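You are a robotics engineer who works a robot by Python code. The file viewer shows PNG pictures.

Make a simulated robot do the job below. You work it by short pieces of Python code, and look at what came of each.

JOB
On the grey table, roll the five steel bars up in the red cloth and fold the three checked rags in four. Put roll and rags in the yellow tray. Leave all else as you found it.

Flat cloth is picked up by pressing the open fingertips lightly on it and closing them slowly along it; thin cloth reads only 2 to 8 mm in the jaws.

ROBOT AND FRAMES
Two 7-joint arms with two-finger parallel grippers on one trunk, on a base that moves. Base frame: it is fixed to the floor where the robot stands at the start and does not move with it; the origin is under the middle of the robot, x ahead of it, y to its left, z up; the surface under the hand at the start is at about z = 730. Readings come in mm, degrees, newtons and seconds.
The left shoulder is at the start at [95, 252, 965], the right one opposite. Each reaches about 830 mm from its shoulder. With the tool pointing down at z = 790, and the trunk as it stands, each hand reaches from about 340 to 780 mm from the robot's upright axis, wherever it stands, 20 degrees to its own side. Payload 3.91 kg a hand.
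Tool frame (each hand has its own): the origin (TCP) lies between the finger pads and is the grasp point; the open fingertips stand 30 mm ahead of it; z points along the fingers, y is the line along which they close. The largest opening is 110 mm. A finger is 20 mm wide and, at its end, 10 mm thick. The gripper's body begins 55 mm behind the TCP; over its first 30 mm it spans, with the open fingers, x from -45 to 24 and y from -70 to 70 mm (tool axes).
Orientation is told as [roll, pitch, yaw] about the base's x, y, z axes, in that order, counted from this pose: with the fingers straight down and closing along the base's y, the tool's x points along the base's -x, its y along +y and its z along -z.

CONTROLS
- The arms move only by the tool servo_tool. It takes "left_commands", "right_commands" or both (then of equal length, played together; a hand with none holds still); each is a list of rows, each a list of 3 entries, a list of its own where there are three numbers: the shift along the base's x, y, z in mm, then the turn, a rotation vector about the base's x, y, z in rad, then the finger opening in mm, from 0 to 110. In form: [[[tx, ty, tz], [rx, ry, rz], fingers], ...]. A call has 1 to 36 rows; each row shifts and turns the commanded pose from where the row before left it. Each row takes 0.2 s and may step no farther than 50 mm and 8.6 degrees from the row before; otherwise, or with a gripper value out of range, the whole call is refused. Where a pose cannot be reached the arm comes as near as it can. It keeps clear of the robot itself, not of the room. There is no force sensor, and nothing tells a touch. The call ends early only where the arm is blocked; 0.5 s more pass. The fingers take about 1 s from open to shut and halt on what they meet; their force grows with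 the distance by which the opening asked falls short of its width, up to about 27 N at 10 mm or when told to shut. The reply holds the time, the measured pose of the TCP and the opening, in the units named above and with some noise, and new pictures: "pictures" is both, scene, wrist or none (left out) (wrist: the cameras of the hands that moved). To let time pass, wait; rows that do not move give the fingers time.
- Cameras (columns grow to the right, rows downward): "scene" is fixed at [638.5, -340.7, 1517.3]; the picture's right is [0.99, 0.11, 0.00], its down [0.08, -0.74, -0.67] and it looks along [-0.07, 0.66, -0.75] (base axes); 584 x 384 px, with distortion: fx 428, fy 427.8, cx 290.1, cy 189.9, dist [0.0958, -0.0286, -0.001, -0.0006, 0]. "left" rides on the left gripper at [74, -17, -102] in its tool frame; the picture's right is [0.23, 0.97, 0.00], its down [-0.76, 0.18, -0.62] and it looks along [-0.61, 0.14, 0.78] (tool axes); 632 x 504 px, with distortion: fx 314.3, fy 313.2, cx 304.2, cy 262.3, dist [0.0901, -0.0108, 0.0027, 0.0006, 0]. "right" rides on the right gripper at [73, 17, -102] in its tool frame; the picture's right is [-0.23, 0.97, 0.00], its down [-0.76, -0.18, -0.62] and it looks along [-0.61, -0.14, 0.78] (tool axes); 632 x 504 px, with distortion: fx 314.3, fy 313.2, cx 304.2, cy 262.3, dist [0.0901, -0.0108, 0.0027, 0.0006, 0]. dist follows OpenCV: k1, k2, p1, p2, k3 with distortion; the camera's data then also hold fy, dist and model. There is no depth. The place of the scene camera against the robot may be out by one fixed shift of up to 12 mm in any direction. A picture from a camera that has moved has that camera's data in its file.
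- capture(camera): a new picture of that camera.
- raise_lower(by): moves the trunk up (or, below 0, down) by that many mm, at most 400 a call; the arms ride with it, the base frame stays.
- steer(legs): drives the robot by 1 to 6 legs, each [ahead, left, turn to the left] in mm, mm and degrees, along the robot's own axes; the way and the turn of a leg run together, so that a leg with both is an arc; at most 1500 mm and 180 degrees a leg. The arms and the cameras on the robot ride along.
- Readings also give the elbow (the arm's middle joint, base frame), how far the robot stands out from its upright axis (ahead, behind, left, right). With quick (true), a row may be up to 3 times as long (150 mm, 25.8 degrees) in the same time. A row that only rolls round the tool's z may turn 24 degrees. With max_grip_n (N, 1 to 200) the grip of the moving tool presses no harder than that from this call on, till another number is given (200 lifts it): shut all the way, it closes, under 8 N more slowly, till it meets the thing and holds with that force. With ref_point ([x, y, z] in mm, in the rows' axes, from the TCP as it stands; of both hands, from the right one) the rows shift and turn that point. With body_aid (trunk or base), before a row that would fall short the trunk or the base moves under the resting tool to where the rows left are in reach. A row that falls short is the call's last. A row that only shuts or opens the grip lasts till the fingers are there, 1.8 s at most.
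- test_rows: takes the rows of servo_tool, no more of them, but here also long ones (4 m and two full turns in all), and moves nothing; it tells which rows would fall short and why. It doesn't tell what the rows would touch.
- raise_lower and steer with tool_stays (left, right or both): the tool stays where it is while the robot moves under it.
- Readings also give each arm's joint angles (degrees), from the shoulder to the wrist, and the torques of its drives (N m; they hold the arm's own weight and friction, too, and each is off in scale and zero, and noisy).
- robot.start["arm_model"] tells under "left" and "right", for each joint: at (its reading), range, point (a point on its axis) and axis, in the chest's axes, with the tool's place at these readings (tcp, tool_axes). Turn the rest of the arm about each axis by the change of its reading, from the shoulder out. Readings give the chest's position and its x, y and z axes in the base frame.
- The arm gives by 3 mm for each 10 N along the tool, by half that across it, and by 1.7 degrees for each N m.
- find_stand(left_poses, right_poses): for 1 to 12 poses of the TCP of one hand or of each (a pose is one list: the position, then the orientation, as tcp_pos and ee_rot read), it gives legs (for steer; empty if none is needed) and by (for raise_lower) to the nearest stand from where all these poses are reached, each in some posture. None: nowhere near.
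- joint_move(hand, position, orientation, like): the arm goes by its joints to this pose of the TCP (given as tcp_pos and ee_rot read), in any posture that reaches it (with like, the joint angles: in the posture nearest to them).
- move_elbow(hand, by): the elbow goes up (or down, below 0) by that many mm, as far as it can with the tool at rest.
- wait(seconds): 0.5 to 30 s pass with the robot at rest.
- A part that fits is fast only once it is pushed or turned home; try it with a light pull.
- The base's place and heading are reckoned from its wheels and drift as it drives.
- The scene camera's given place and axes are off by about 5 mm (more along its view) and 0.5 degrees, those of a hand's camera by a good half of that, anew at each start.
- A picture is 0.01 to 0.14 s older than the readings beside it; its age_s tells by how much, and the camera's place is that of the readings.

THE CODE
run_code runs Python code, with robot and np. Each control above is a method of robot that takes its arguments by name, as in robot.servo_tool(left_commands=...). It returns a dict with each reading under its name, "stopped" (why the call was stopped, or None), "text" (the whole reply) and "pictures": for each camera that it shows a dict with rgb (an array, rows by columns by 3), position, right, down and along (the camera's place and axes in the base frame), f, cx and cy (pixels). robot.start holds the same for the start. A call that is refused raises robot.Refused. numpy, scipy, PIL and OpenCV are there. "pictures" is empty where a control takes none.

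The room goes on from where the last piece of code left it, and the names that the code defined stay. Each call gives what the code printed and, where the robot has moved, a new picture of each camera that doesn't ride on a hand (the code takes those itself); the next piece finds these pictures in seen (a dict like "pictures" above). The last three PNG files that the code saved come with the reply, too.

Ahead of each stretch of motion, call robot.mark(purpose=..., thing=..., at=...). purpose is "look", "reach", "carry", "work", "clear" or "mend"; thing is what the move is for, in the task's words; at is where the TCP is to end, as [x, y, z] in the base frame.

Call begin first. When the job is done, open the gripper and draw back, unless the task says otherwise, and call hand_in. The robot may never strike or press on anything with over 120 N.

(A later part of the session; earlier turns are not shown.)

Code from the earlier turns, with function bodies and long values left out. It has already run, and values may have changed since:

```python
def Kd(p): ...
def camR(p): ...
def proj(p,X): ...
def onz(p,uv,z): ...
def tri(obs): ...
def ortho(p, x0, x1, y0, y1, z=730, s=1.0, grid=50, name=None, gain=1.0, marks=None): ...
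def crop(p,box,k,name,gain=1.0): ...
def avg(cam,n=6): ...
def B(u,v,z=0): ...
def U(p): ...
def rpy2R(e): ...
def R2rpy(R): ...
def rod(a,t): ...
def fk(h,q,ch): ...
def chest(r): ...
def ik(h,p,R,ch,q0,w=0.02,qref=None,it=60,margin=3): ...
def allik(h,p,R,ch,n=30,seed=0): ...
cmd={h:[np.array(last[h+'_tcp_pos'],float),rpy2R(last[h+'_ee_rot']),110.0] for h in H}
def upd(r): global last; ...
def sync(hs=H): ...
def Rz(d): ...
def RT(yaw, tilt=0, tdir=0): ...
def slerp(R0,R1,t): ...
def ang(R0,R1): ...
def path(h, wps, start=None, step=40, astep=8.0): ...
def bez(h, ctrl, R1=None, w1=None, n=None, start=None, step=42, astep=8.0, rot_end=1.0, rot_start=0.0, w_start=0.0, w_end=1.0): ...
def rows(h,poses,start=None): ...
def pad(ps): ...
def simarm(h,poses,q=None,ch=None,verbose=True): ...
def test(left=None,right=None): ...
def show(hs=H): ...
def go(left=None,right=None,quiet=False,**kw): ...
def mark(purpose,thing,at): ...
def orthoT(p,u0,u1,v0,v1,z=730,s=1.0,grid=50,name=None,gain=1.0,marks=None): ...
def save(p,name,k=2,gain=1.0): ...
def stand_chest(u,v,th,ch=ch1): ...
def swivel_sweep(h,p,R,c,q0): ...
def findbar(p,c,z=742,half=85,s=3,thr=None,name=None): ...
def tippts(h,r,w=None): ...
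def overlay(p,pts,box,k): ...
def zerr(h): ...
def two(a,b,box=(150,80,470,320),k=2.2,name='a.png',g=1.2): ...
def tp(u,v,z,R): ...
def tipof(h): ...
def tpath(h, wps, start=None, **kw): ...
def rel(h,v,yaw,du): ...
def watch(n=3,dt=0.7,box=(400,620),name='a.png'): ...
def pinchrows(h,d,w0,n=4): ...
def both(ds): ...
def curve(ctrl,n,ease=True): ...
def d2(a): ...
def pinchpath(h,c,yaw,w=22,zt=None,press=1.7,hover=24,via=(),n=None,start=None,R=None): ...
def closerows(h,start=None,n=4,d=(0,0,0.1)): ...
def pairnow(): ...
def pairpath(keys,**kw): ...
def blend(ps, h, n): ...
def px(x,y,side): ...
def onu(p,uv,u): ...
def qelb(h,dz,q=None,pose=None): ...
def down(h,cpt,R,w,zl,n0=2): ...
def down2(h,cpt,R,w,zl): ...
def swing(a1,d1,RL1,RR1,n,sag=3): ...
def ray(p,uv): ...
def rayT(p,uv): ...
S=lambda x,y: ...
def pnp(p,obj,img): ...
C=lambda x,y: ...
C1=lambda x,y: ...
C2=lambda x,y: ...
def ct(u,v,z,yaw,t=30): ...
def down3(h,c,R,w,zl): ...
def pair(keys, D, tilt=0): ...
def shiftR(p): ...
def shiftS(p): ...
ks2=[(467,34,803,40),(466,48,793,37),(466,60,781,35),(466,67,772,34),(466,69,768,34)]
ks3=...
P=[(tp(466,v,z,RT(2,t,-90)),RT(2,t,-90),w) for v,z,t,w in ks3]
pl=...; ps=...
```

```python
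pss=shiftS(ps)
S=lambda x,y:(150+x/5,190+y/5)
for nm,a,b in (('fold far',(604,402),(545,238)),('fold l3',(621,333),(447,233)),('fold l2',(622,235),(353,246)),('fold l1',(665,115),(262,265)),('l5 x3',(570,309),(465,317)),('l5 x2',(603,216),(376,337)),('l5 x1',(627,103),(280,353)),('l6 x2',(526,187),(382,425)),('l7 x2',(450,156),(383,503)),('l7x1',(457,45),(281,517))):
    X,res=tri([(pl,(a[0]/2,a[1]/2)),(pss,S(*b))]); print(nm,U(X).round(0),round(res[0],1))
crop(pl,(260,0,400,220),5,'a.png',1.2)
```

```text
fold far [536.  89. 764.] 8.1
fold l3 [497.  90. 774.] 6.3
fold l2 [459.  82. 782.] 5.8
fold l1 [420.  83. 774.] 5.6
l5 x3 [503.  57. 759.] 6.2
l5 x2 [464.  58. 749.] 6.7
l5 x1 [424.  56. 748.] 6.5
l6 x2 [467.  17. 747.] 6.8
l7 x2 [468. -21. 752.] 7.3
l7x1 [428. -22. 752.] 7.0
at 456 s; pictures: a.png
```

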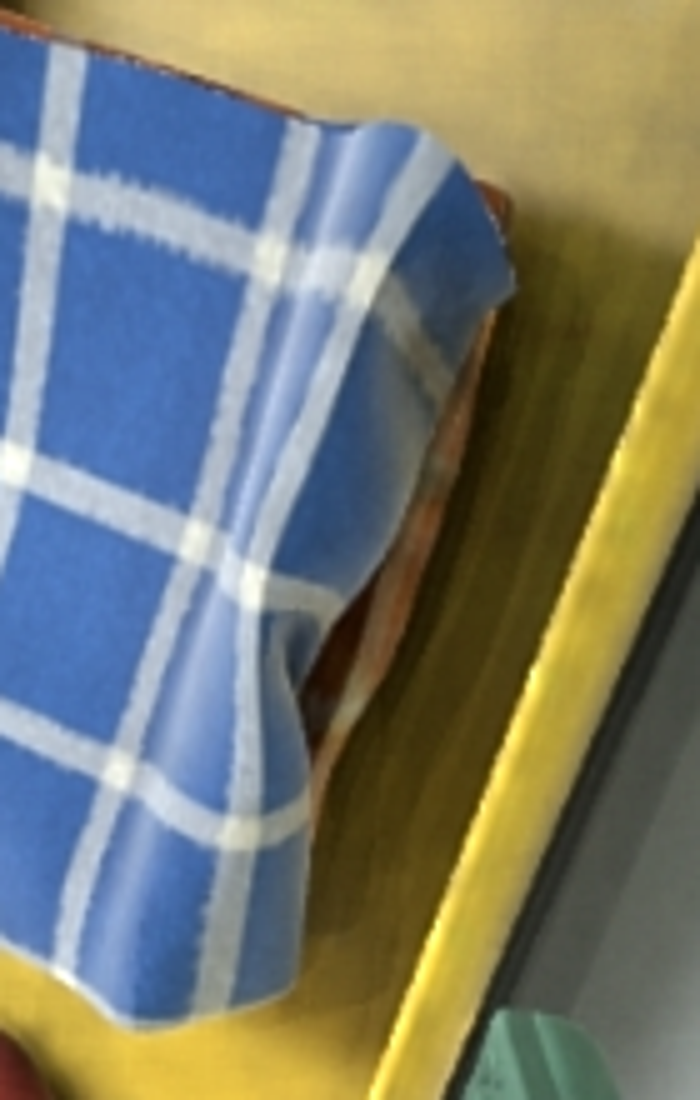

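```python
Rs=RT(2,6,-90)
P=bez('left',[tp(463,70,860,RT(2,16,-90)),tp(461,38,810,Rs),tp(461,40,770,Rs)],Rs,0,n=6,w_end=0.7)
for v,z in ((44,757),(57,755),(70,756),(83,757),(94,757),(100,758),(101,772),(104,805),(118,850),(135,885)):
    P.append((tp(461,v,z,Rs),Rs,0))
P[-2]=(P[-2][0],Rs,20); P[-1]=(P[-1][0],Rs,45)
mark('work','blue rag, flatten its fold',P[-5][0])
if test(P):
    go(P[:-4],quiet=True); mark('clear','blue rag',P[-1][0]); go(P[-4:])
    pl=avg('left',3); crop(pl,(0,0,632,360),2,'a.png',1.1)
    ps=avg('scene',5); crop(ps,(150,190,330,384),5,'b.png',1.3)
    pr=avg('right',3); crop(pr,(482,100,632,320),5,'c.png',1.3)
```

```text
sim left q end [115.6  16.1 -88.3 124.1  87.9 -86.4  90.4] elbow end [ 422.7  464.  1092.1] max v 503 min z 1011 err 0.1
 test 16 rows: every row is in reach
t 460.7
left uvz [461.1 134.5 916. ] err [ 0.1 -3.6  1.2] 0.2deg w 44.7 q [115.7  15.4 -88.3 123.9  87.8 -86.5  90.9] elb [ 424.5  460.2 1093. ] tq [13.01, -1.02, 8.03, -0.09]
at 461 s; pictures: scene, a.png, b.png, c.png
```

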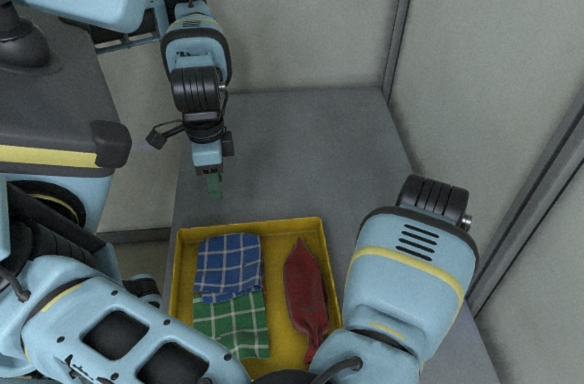

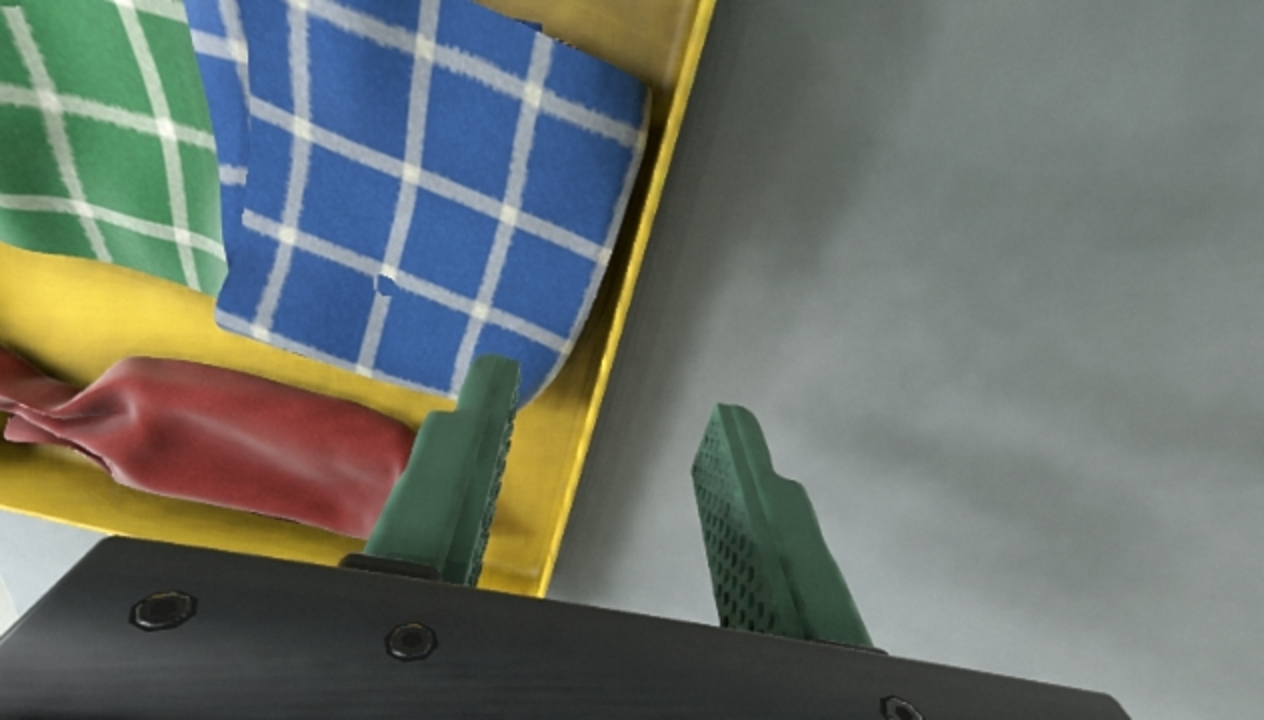

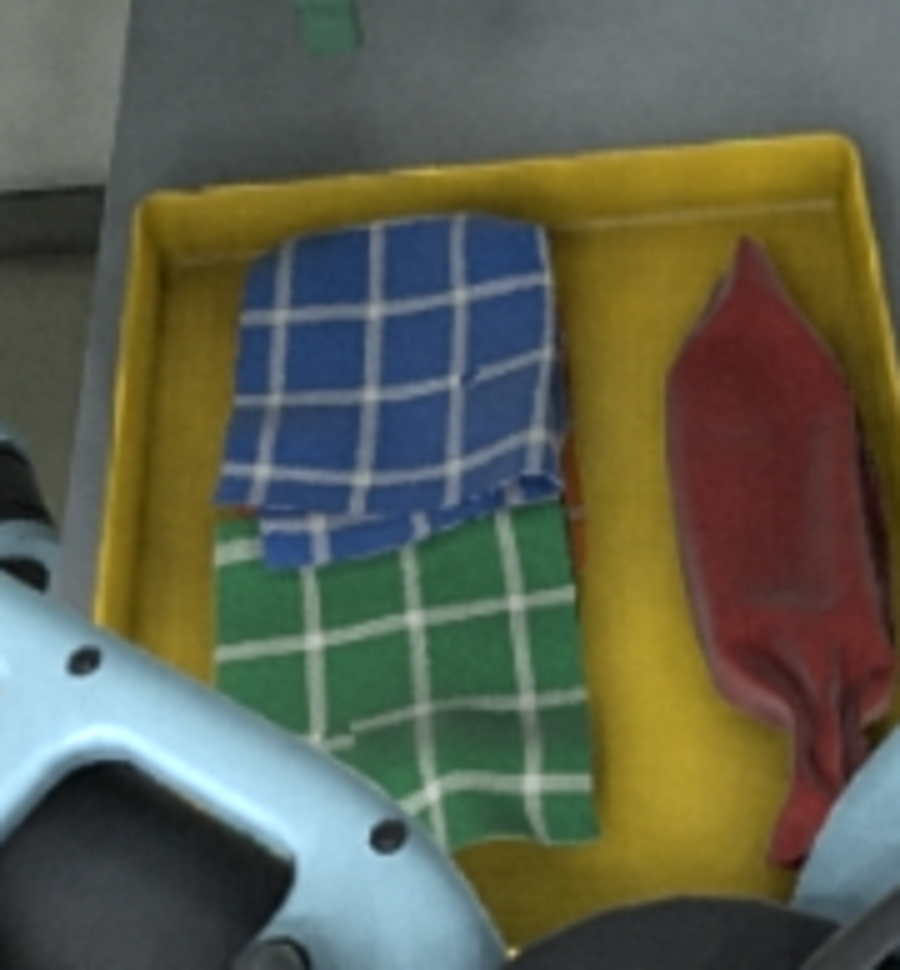

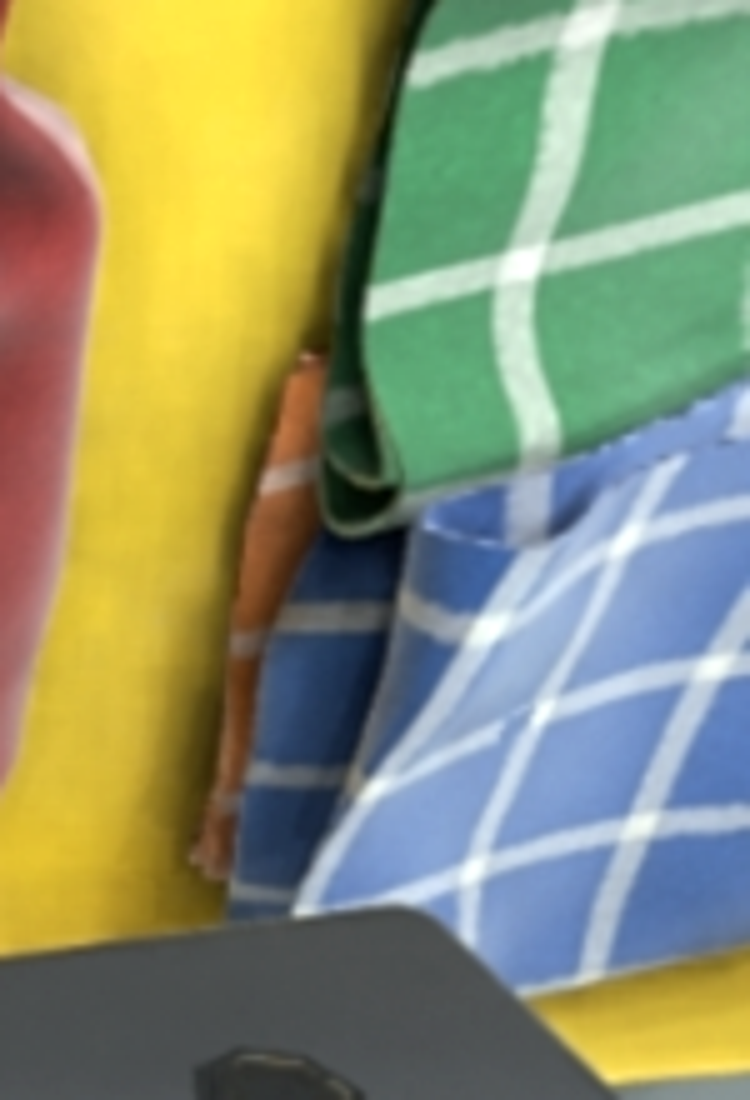

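```python
ps=avg('scene',8); pss=shiftS(ps)
for nm,a,b in (('fold l1',(640,138),(290,243)),('fold l2',(604,258),(378,223)),('fold l3',(566,350),(460,215)),('l5 x3',(481,313),(459,296)),('l5 x2',(509,214),(374,311)),('l5 x1',(533,92),(279,317)),('l6 x3',(384,276),(457,381)),('l6 x2',(411,174),(370,395)),('l6x1',(426,48),(271,401)),('l7 x3',(288,235),(453,467)),('l7 x2',(302,127),(362,477)),('l7x4',(262,333),(535,437))):
    X,res=tri([(pl,(a[0]/2,a[1]/2)),(pss,S(*b))]); print(nm,U(X).round(0),round(res[0],1))
orthoT(pss,350,700,-220,160,z=748,s=3,name='a.png',gain=1.4)
orthoT(pl,370,600,-80,150,z=750,s=4,name='b.png',gain=1.1)
```

```text
fold l1 [426. 119. 737.] 5.0
fold l2 [466. 118. 748.] 4.4
fold l3 [504. 111. 758.] 3.5
l5 x3 [502.  72. 754.] 4.3
l5 x2 [464.  76. 742.] 5.0
l5 x1 [423.  78. 741.] 5.3
l6 x3 [500.  31. 753.] 4.9
l6 x2 [462.  36. 741.] 5.4
l6x1 [422.  38. 739.] 5.0
l7 x3 [497.  -8. 752.] 5.7
l7 x2 [459.  -4. 744.] 6.3
l7x4 [532. -11. 774.] 5.2
at 461 s; pictures: a.png, b.png
```

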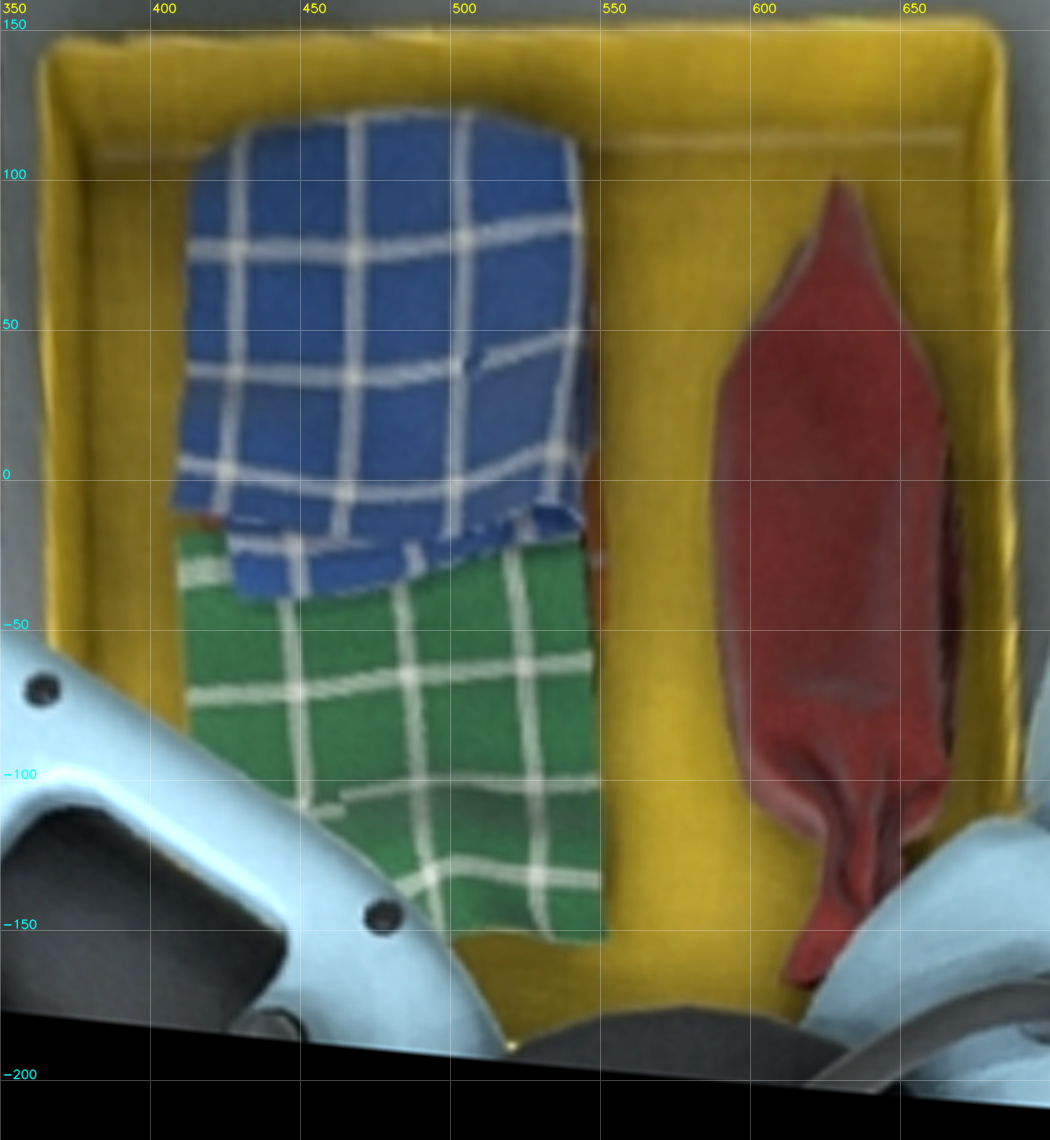

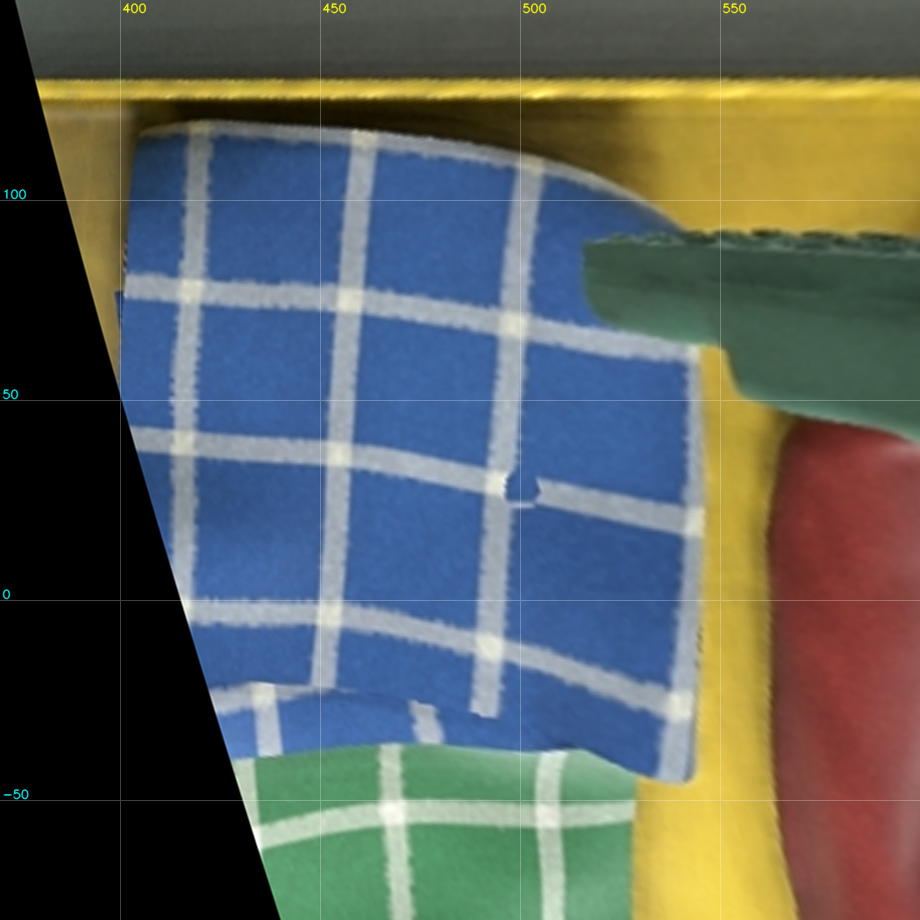

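```python
pr=avg('right',5); prs=shiftR(pr)
Q=lambda x,y:(482+x/5,100+y/5)
for nm,a,b in (('l7x4',(262,333),(487,628)),('l6x4',(365,369),(370,792)),('l7x3',(288,235),(630,537)),('l6x3',(384,276),(543,712)),('l5x3',(481,313),(477,870)),('l6x2',(411,174),(712,666)),('l5x2',(509,214),(640,828)),('end x4',(220,322),(540,545)),('end x3',(244,215),(680,457))):
    X,res=tri([(pl,(a[0]/2,a[1]/2)),(prs,Q(*b))]); print(nm,U(X).round(0),round(res[0],1))
crop(pr,(512,150,632,310),7,'c.png',1.2)
crop(ps,(185,225,280,315),10,'a.png',1.5)
```

```text
l7x4 [519.  -9. 783.] 2.7
l6x4 [525.  31. 779.] 1.7
l7x3 [486.  -7. 762.] 3.1
l6x3 [489.  31. 764.] 2.9
l5x3 [490.  71. 766.] 2.8
l6x2 [453.  36. 753.] 2.5
l5x2 [454.  75. 756.] 2.0
end x4 [518. -25. 784.] 4.3
end x3 [484. -23. 763.] 3.1
at 461 s; pictures: c.png, a.png
```

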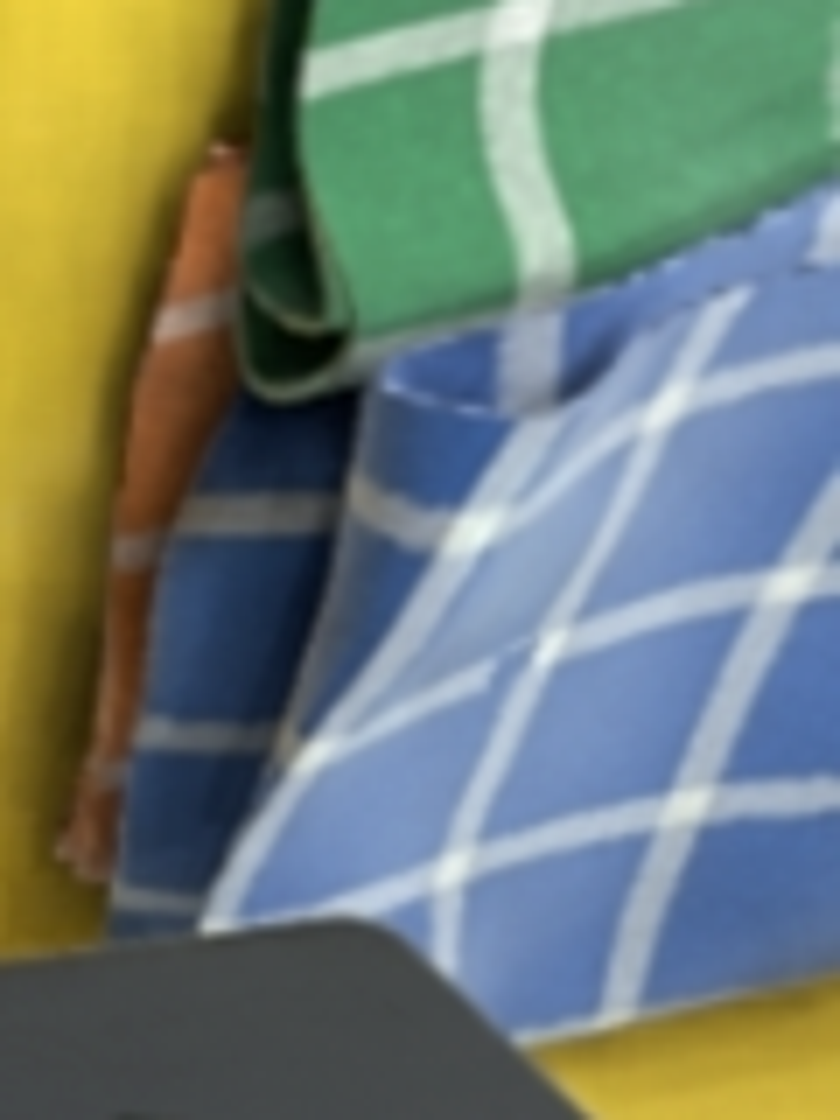

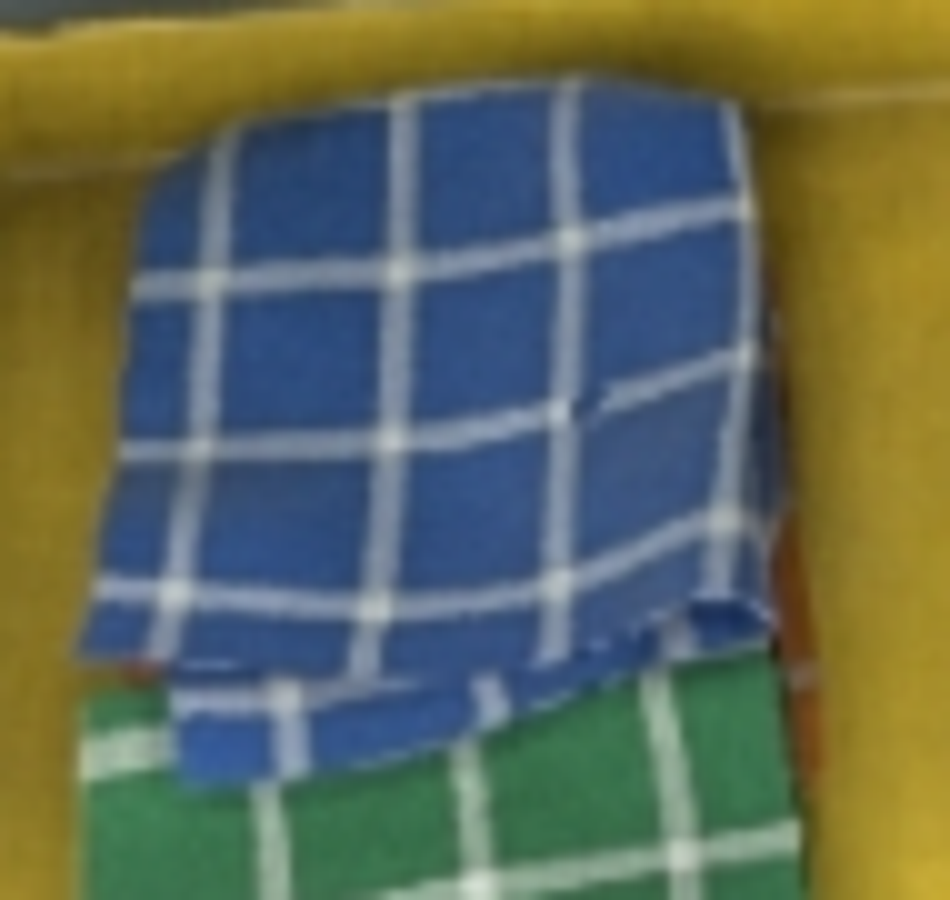

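```python
Rs=cmd['left'][1]
P=bez('left',[tp(462,50,850,Rs),tp(465,20,805,Rs),tp(470,18,768,Rs)],Rs,0,n=6,w_end=0.7)
for u,v,z in ((475,17,758),(487,14,757),(500,11,757),(513,8,757),(526,6,757),(538,4,758),(544,4,764),(545,6,785),(535,40,835),(510,90,875),(490,130,895)):
    P.append((tp(u,v,z,Rs),Rs,0))
P[-3]=(P[-3][0],Rs,15); P[-2]=(P[-2][0],Rs,35); P[-1]=(P[-1][0],Rs,50)
mark('mend','blue rag, lay its open edge down',P[-6][0])
if test(P):
    go(P[:-4],quiet=True); mark('clear','blue rag',P[-1][0]); go(P[-4:])
    pl=avg('left',3); crop(pl,(0,0,632,360),2,'a.png',1.1)
    ps=avg('scene',8); crop(ps,(170,215,340,384),5.5,'b.png',1.4)
    pr=avg('right',4); crop(pr,(482,100,632,320),5,'c.png',1.2)
```

```text
sim left q end [116.6  14.3 -87.3 117.9  89.6 -86.9  86. ] elbow end [ 428.1  455.  1098.8] max v 455 min z 1021 err 0.1
 test 17 rows: every row is in reach
Traceback (most recent call last):
  File "code218", line 8, in <module>
    go(P[:-4],quiet=True); mark('clear','blue rag',P[-1][0]); go(P[-4:])
                                                              ~~^^^^^^^^
  File "code5", line 72, in go
    r=robot.servo_tool(**{h+'_commands':rows(h,ps[h][i:i+m]) for h in ps},**kw); upd(r)
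Refused: row 2 steps farther than a row can; nothing moved
at 464 s; pictures: scene
```

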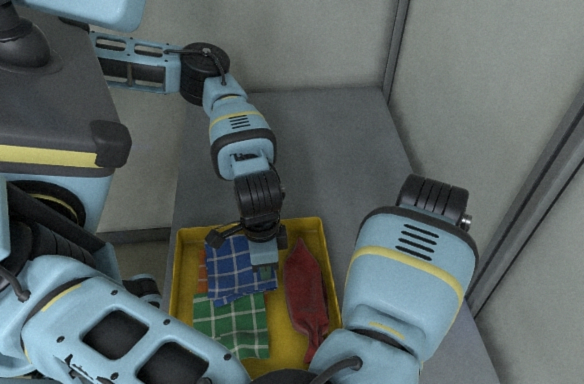

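```python
show(['left'])
pl=avg('left',3); crop(pl,(0,0,632,360),2,'a.png',1.1)
ps=avg('scene',8); crop(ps,(170,215,340,384),5.5,'b.png',1.4)
pr=avg('right',4); crop(pr,(482,100,632,320),5,'c.png',1.2)
```

```text
left uvz [543.6   3.6 795. ] err [-0.4 -3.6  1.2] 0.3deg w 0.0 q [105.   -9.9 -98.9  86.9  77.7 -76.8  80.9] elb [ 458.3  318.1 1027.8] tq [13.41, -3.18, 8.83, 1.23]
at 464 s; pictures: a.png, b.png, c.png
```

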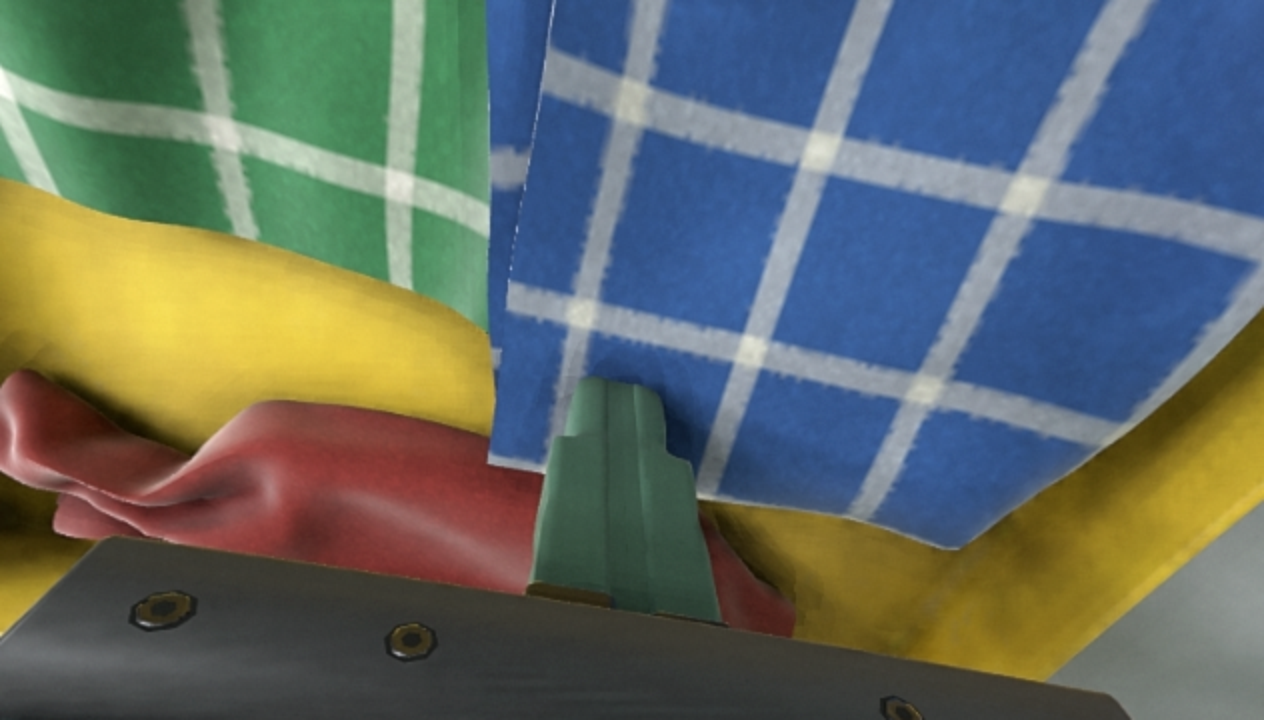

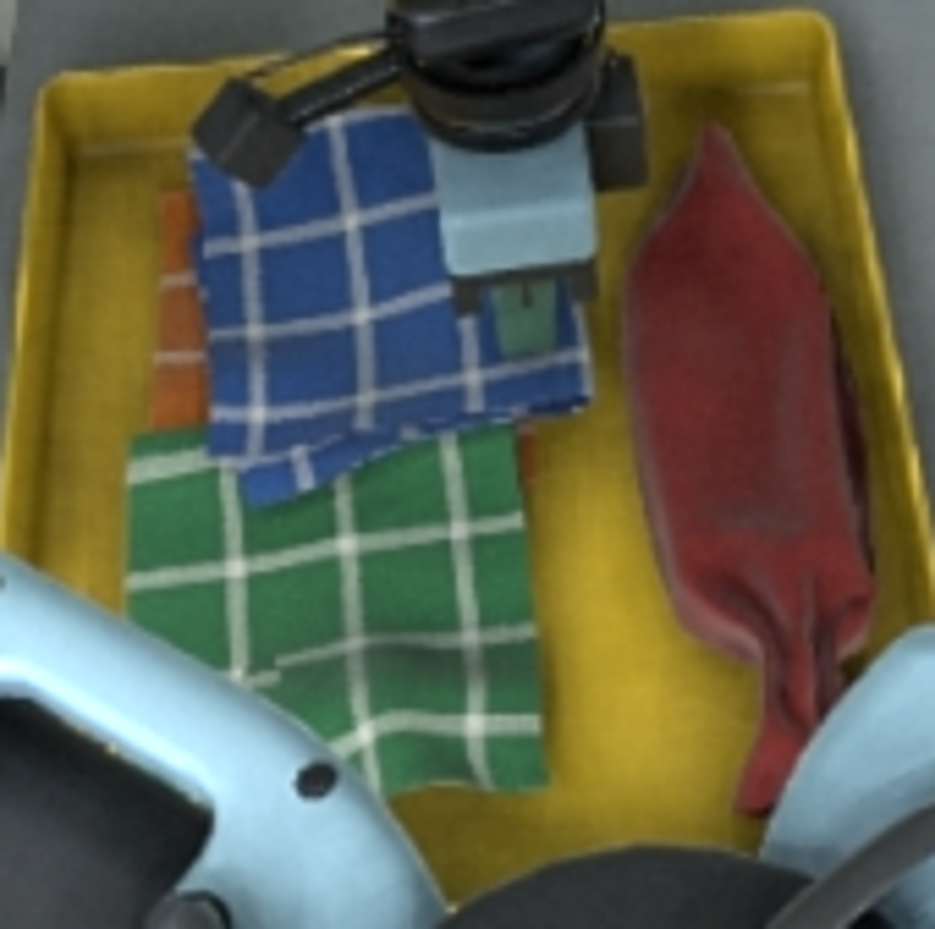

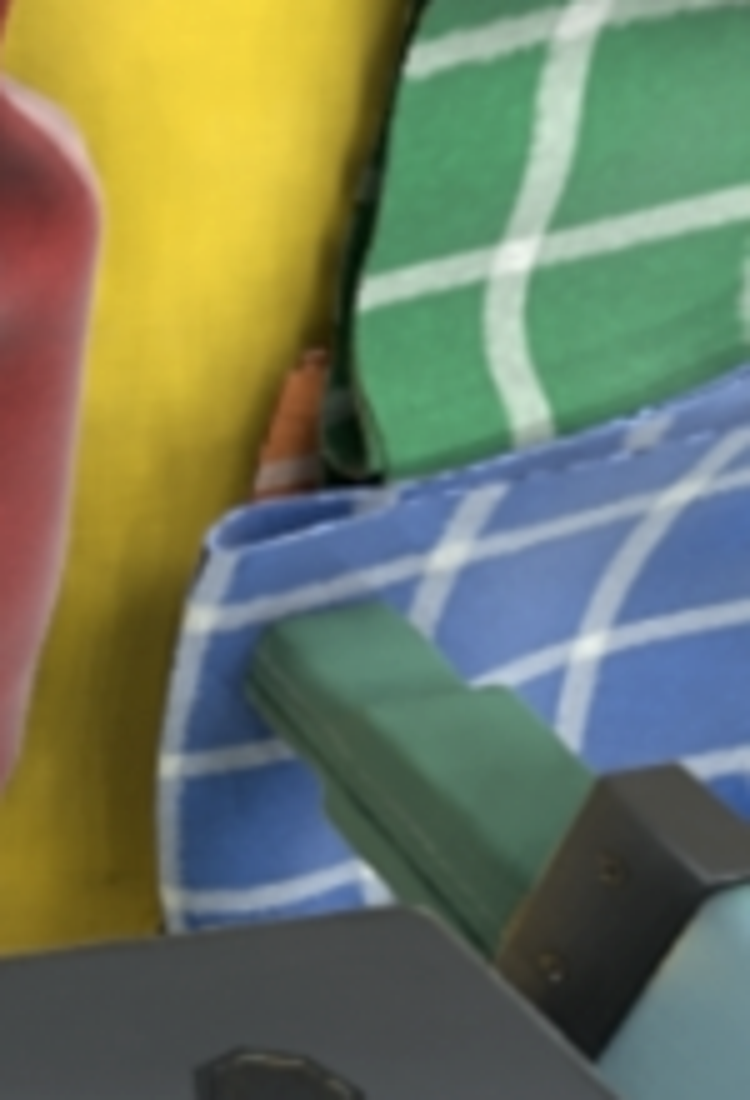

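```python
Re=RT(2,20,-90)
P=bez('left',[tp(545,6,810,Rs),tp(500,70,890,Rs),tp(440,110,930,Re)],Re,60,n=8,w_start=0.25,rot_start=0.3)
mark('clear','blue rag',P[-1][0])
if test(P):
    go(P)
    pl=avg('left',4); crop(pl,(0,0,632,360),2,'a.png',1.1)
    ps=avg('scene',8); crop(ps,(170,215,340,384),5.5,'b.png',1.4)
    pr=avg('right',4); crop(pr,(482,100,632,320),5,'c.png',1.2)
```

```text
sim left q end [113.2  20.9 -79.7 130.1  91.4 -79.8  91.4] elbow end [ 406.7  487.5 1084. ] max v 488 min z 1044 err 0.0
 test 8 rows: every row is in reach
t 465.9
left uvz [439.9 116.5 959.3] err [-0.1 -3.8  1.1] 0.3deg w 60.3 q [113.2  20.3 -79.4 130.   91.3 -79.8  92.2] elb [ 408.9  484.8 1083. ] tq [13.02, -1.12, 7.72, -0.27]
at 466 s; pictures: scene, a.png, b.png, c.png
```

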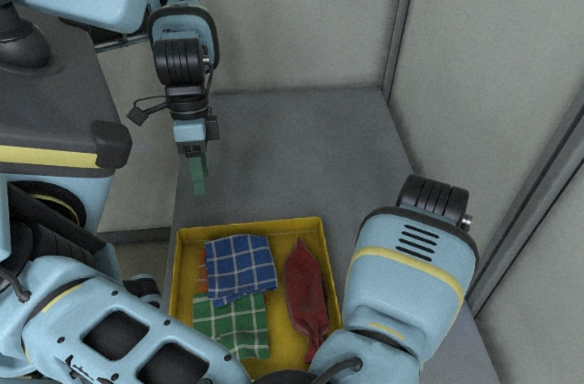

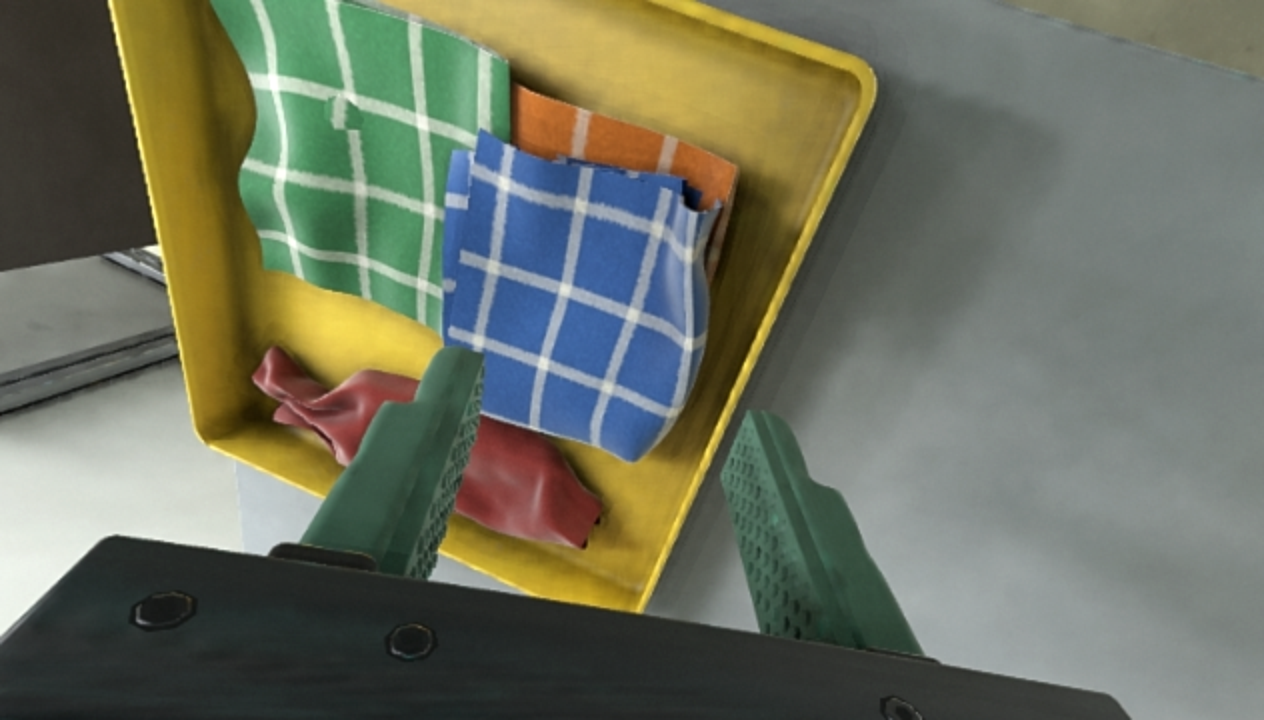

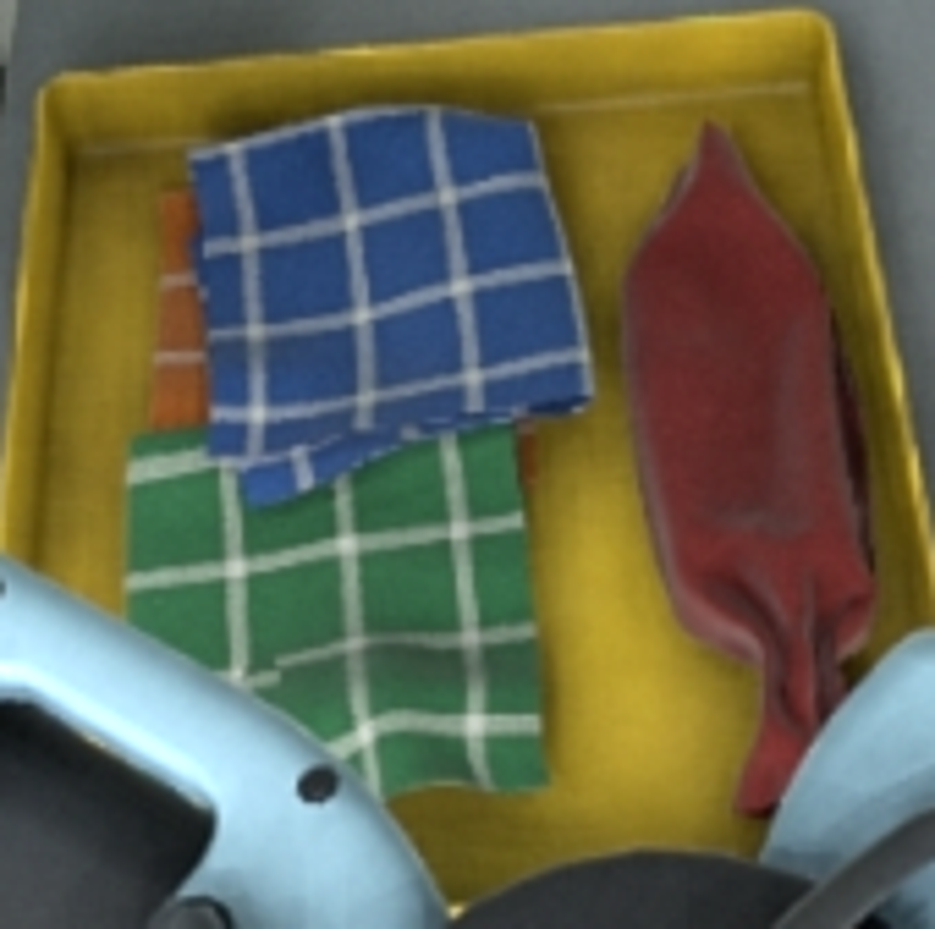

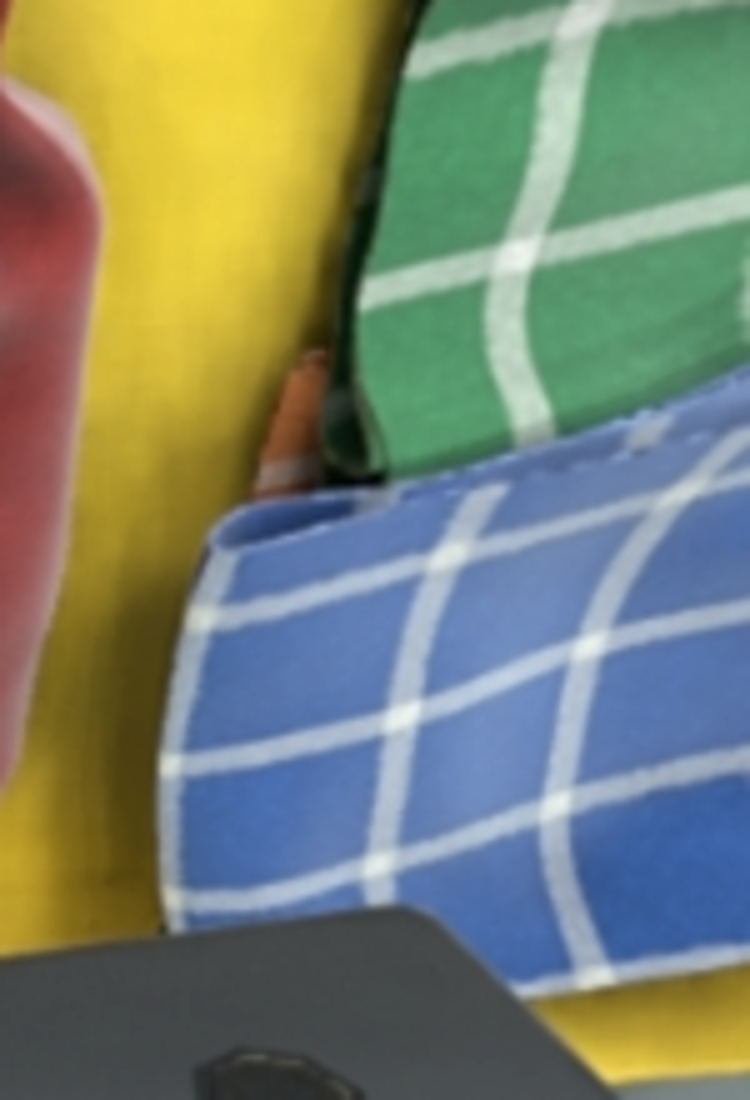

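```python
crop(pl,(210,50,380,240),6,'a.png',1.2)
pss=shiftS(ps); prs=shiftR(pr)
S2=lambda x,y:(170+x/5.5,215+y/5.5)
for nm,a,b,c in (('l4x1',(690,255),(236,148),None),('l4x2',(690,345),(337,120),(597,978)),('l4x3',(671,413),(433,110),None),('l4 near end',(720,203),(190,155),None),('l5x1',(657,228),(249,242),None),('l5x2',(633,315),(351,220),(556,805)),('l5x3',(609,389),(446,194),(379,865)),('l6x2',(567,290),(362,315),(592,645)),('l6x3',(544,363),(461,286),(403,717)),('l7x1',(505,183),(257,412),None),('l7x3',(480,343),(472,380),(447,557))):
    X,res=tri([(pl,(a[0]/2,a[1]/2)),(pss,S2(*b))]); s=f'{nm} scene {U(X).round(0)} {res[0]:.1f}'
    if c: X,res=tri([(pl,(a[0]/2,a[1]/2)),(prs,Q(*c))]); s+=f'  right {U(X).round(0)} {res[0]:.1f}'
    print(s)
orthoT(pl,360,690,-200,150,z=750,s=3,name='b.png',gain=1.1)
```

```text
l4x1 scene [441.  86. 768.] 5.7
l4x2 scene [480. 100. 762.] 5.3  right [468.  98. 776.] 1.9
l4x3 scene [517. 103. 759.] 5.0
l4 near end scene [421.  90. 760.] 7.0
l5x1 scene [443.  62. 739.] 6.2
l5x2 scene [483.  65. 745.] 5.7  right [472.  64. 757.] 1.7
l5x3 scene [521.  66. 755.] 5.2  right [509.  65. 766.] 2.0
l6x2 scene [486.  25. 740.] 6.1  right [474.  26. 752.] 2.3
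l6x3 scene [524.  26. 752.] 6.2  right [512.  27. 763.] 1.7
l7x1 scene [448. -15. 747.] 6.7
l7x3 scene [528. -13. 753.] 5.5  right [515. -12. 764.] 2.5
at 466 s; pictures: a.png, b.png
```

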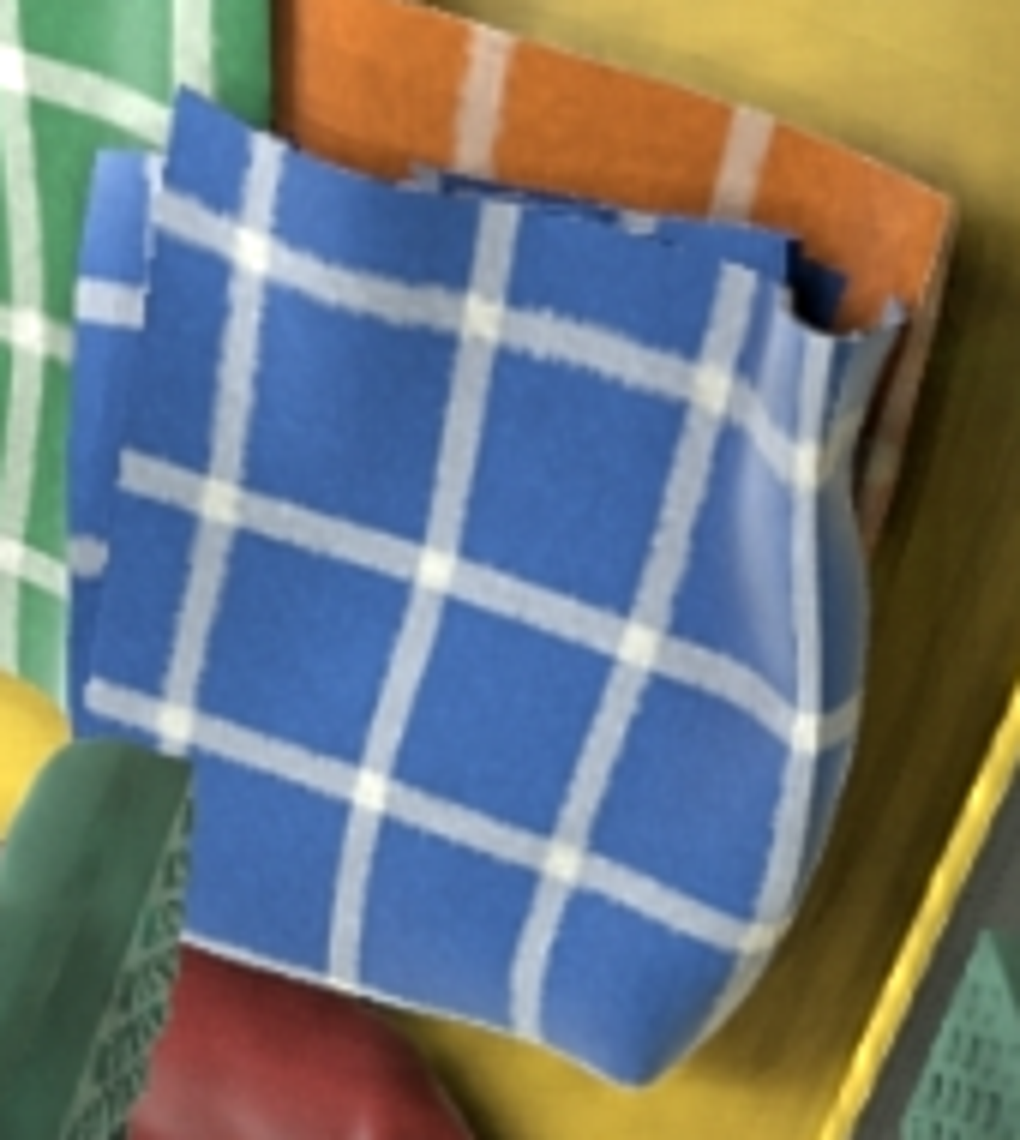

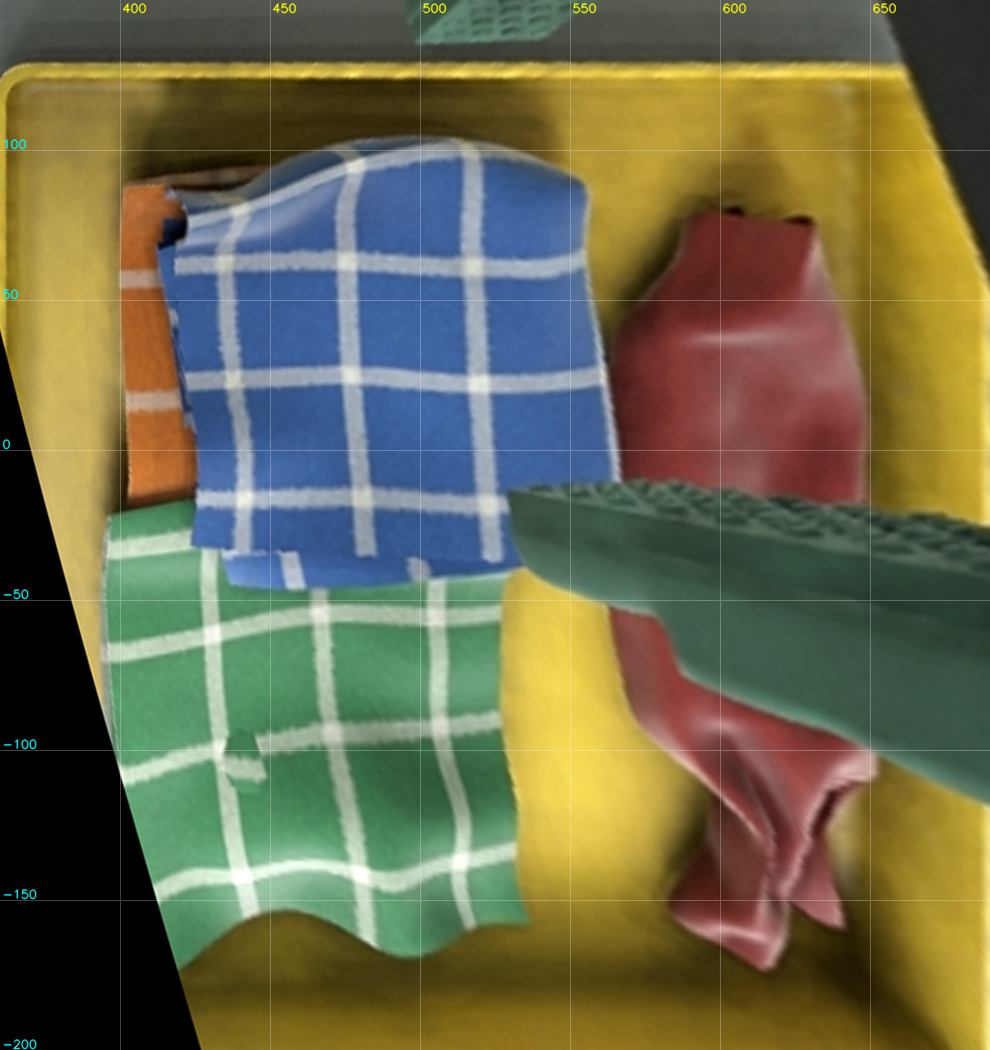

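```python
Rs=RT(2,6,-90)
P=bez('left',[tp(446,75,860,Rs),tp(448,68,795,Rs)],Rs,0,n=5,w_end=0.8)
for u,v,z in ((448,71,779),(448,78,768),(448,86,758),(448,92,750),(448,95,744),(448,95,743),(448,95,743)):
    P.append((tp(u,v,z,Rs),Rs,0))
P2=[(tp(448,95,752,Rs),Rs,0),(tp(448,96,775,Rs),Rs,0)]
P2+=bez('left',[tp(448,98,850,Rs),tp(440,125,930,Re)],Re,60,n=5,start=P2[-1],w_start=0.2,rot_start=0.3)
mark('mend','blue rag, pat its fold down',P[-1][0])
if test(P+P2):
    go(P,quiet=True); print('zerr',zerr('left')); mark('clear','blue rag',P2[-1][0]); go(P2)
    pl=avg('left',4); crop(pl,(190,40,390,250),5,'a.png',1.2)
    ps=avg('scene',8); crop(ps,(170,215,340,384),5.5,'b.png',1.4)
    pr=avg('right',4); crop(pr,(482,100,632,320),5,'c.png',1.2)
```

```text
sim left q end [114.3  24.  -80.2 131.1  92.8 -78.7  89.4] elbow end [ 396.5  502.1 1089.2] max v 502 min z 1011 err 0.1
 test 19 rows: every row is in reach
zerr 2.6643431389518355
t 470.3
left uvz [439.7 131.9 959.4] err [-0.3 -3.4  1.2] 0.3deg w 59.7 q [113.9  23.2 -79.8 131.1  92.2 -79.3  90.3] elb [ 399.6  499.  1088. ] tq [13.07, -1.03, 7.82, -0.64]
at 470 s; pictures: scene, a.png, b.png, c.png
```

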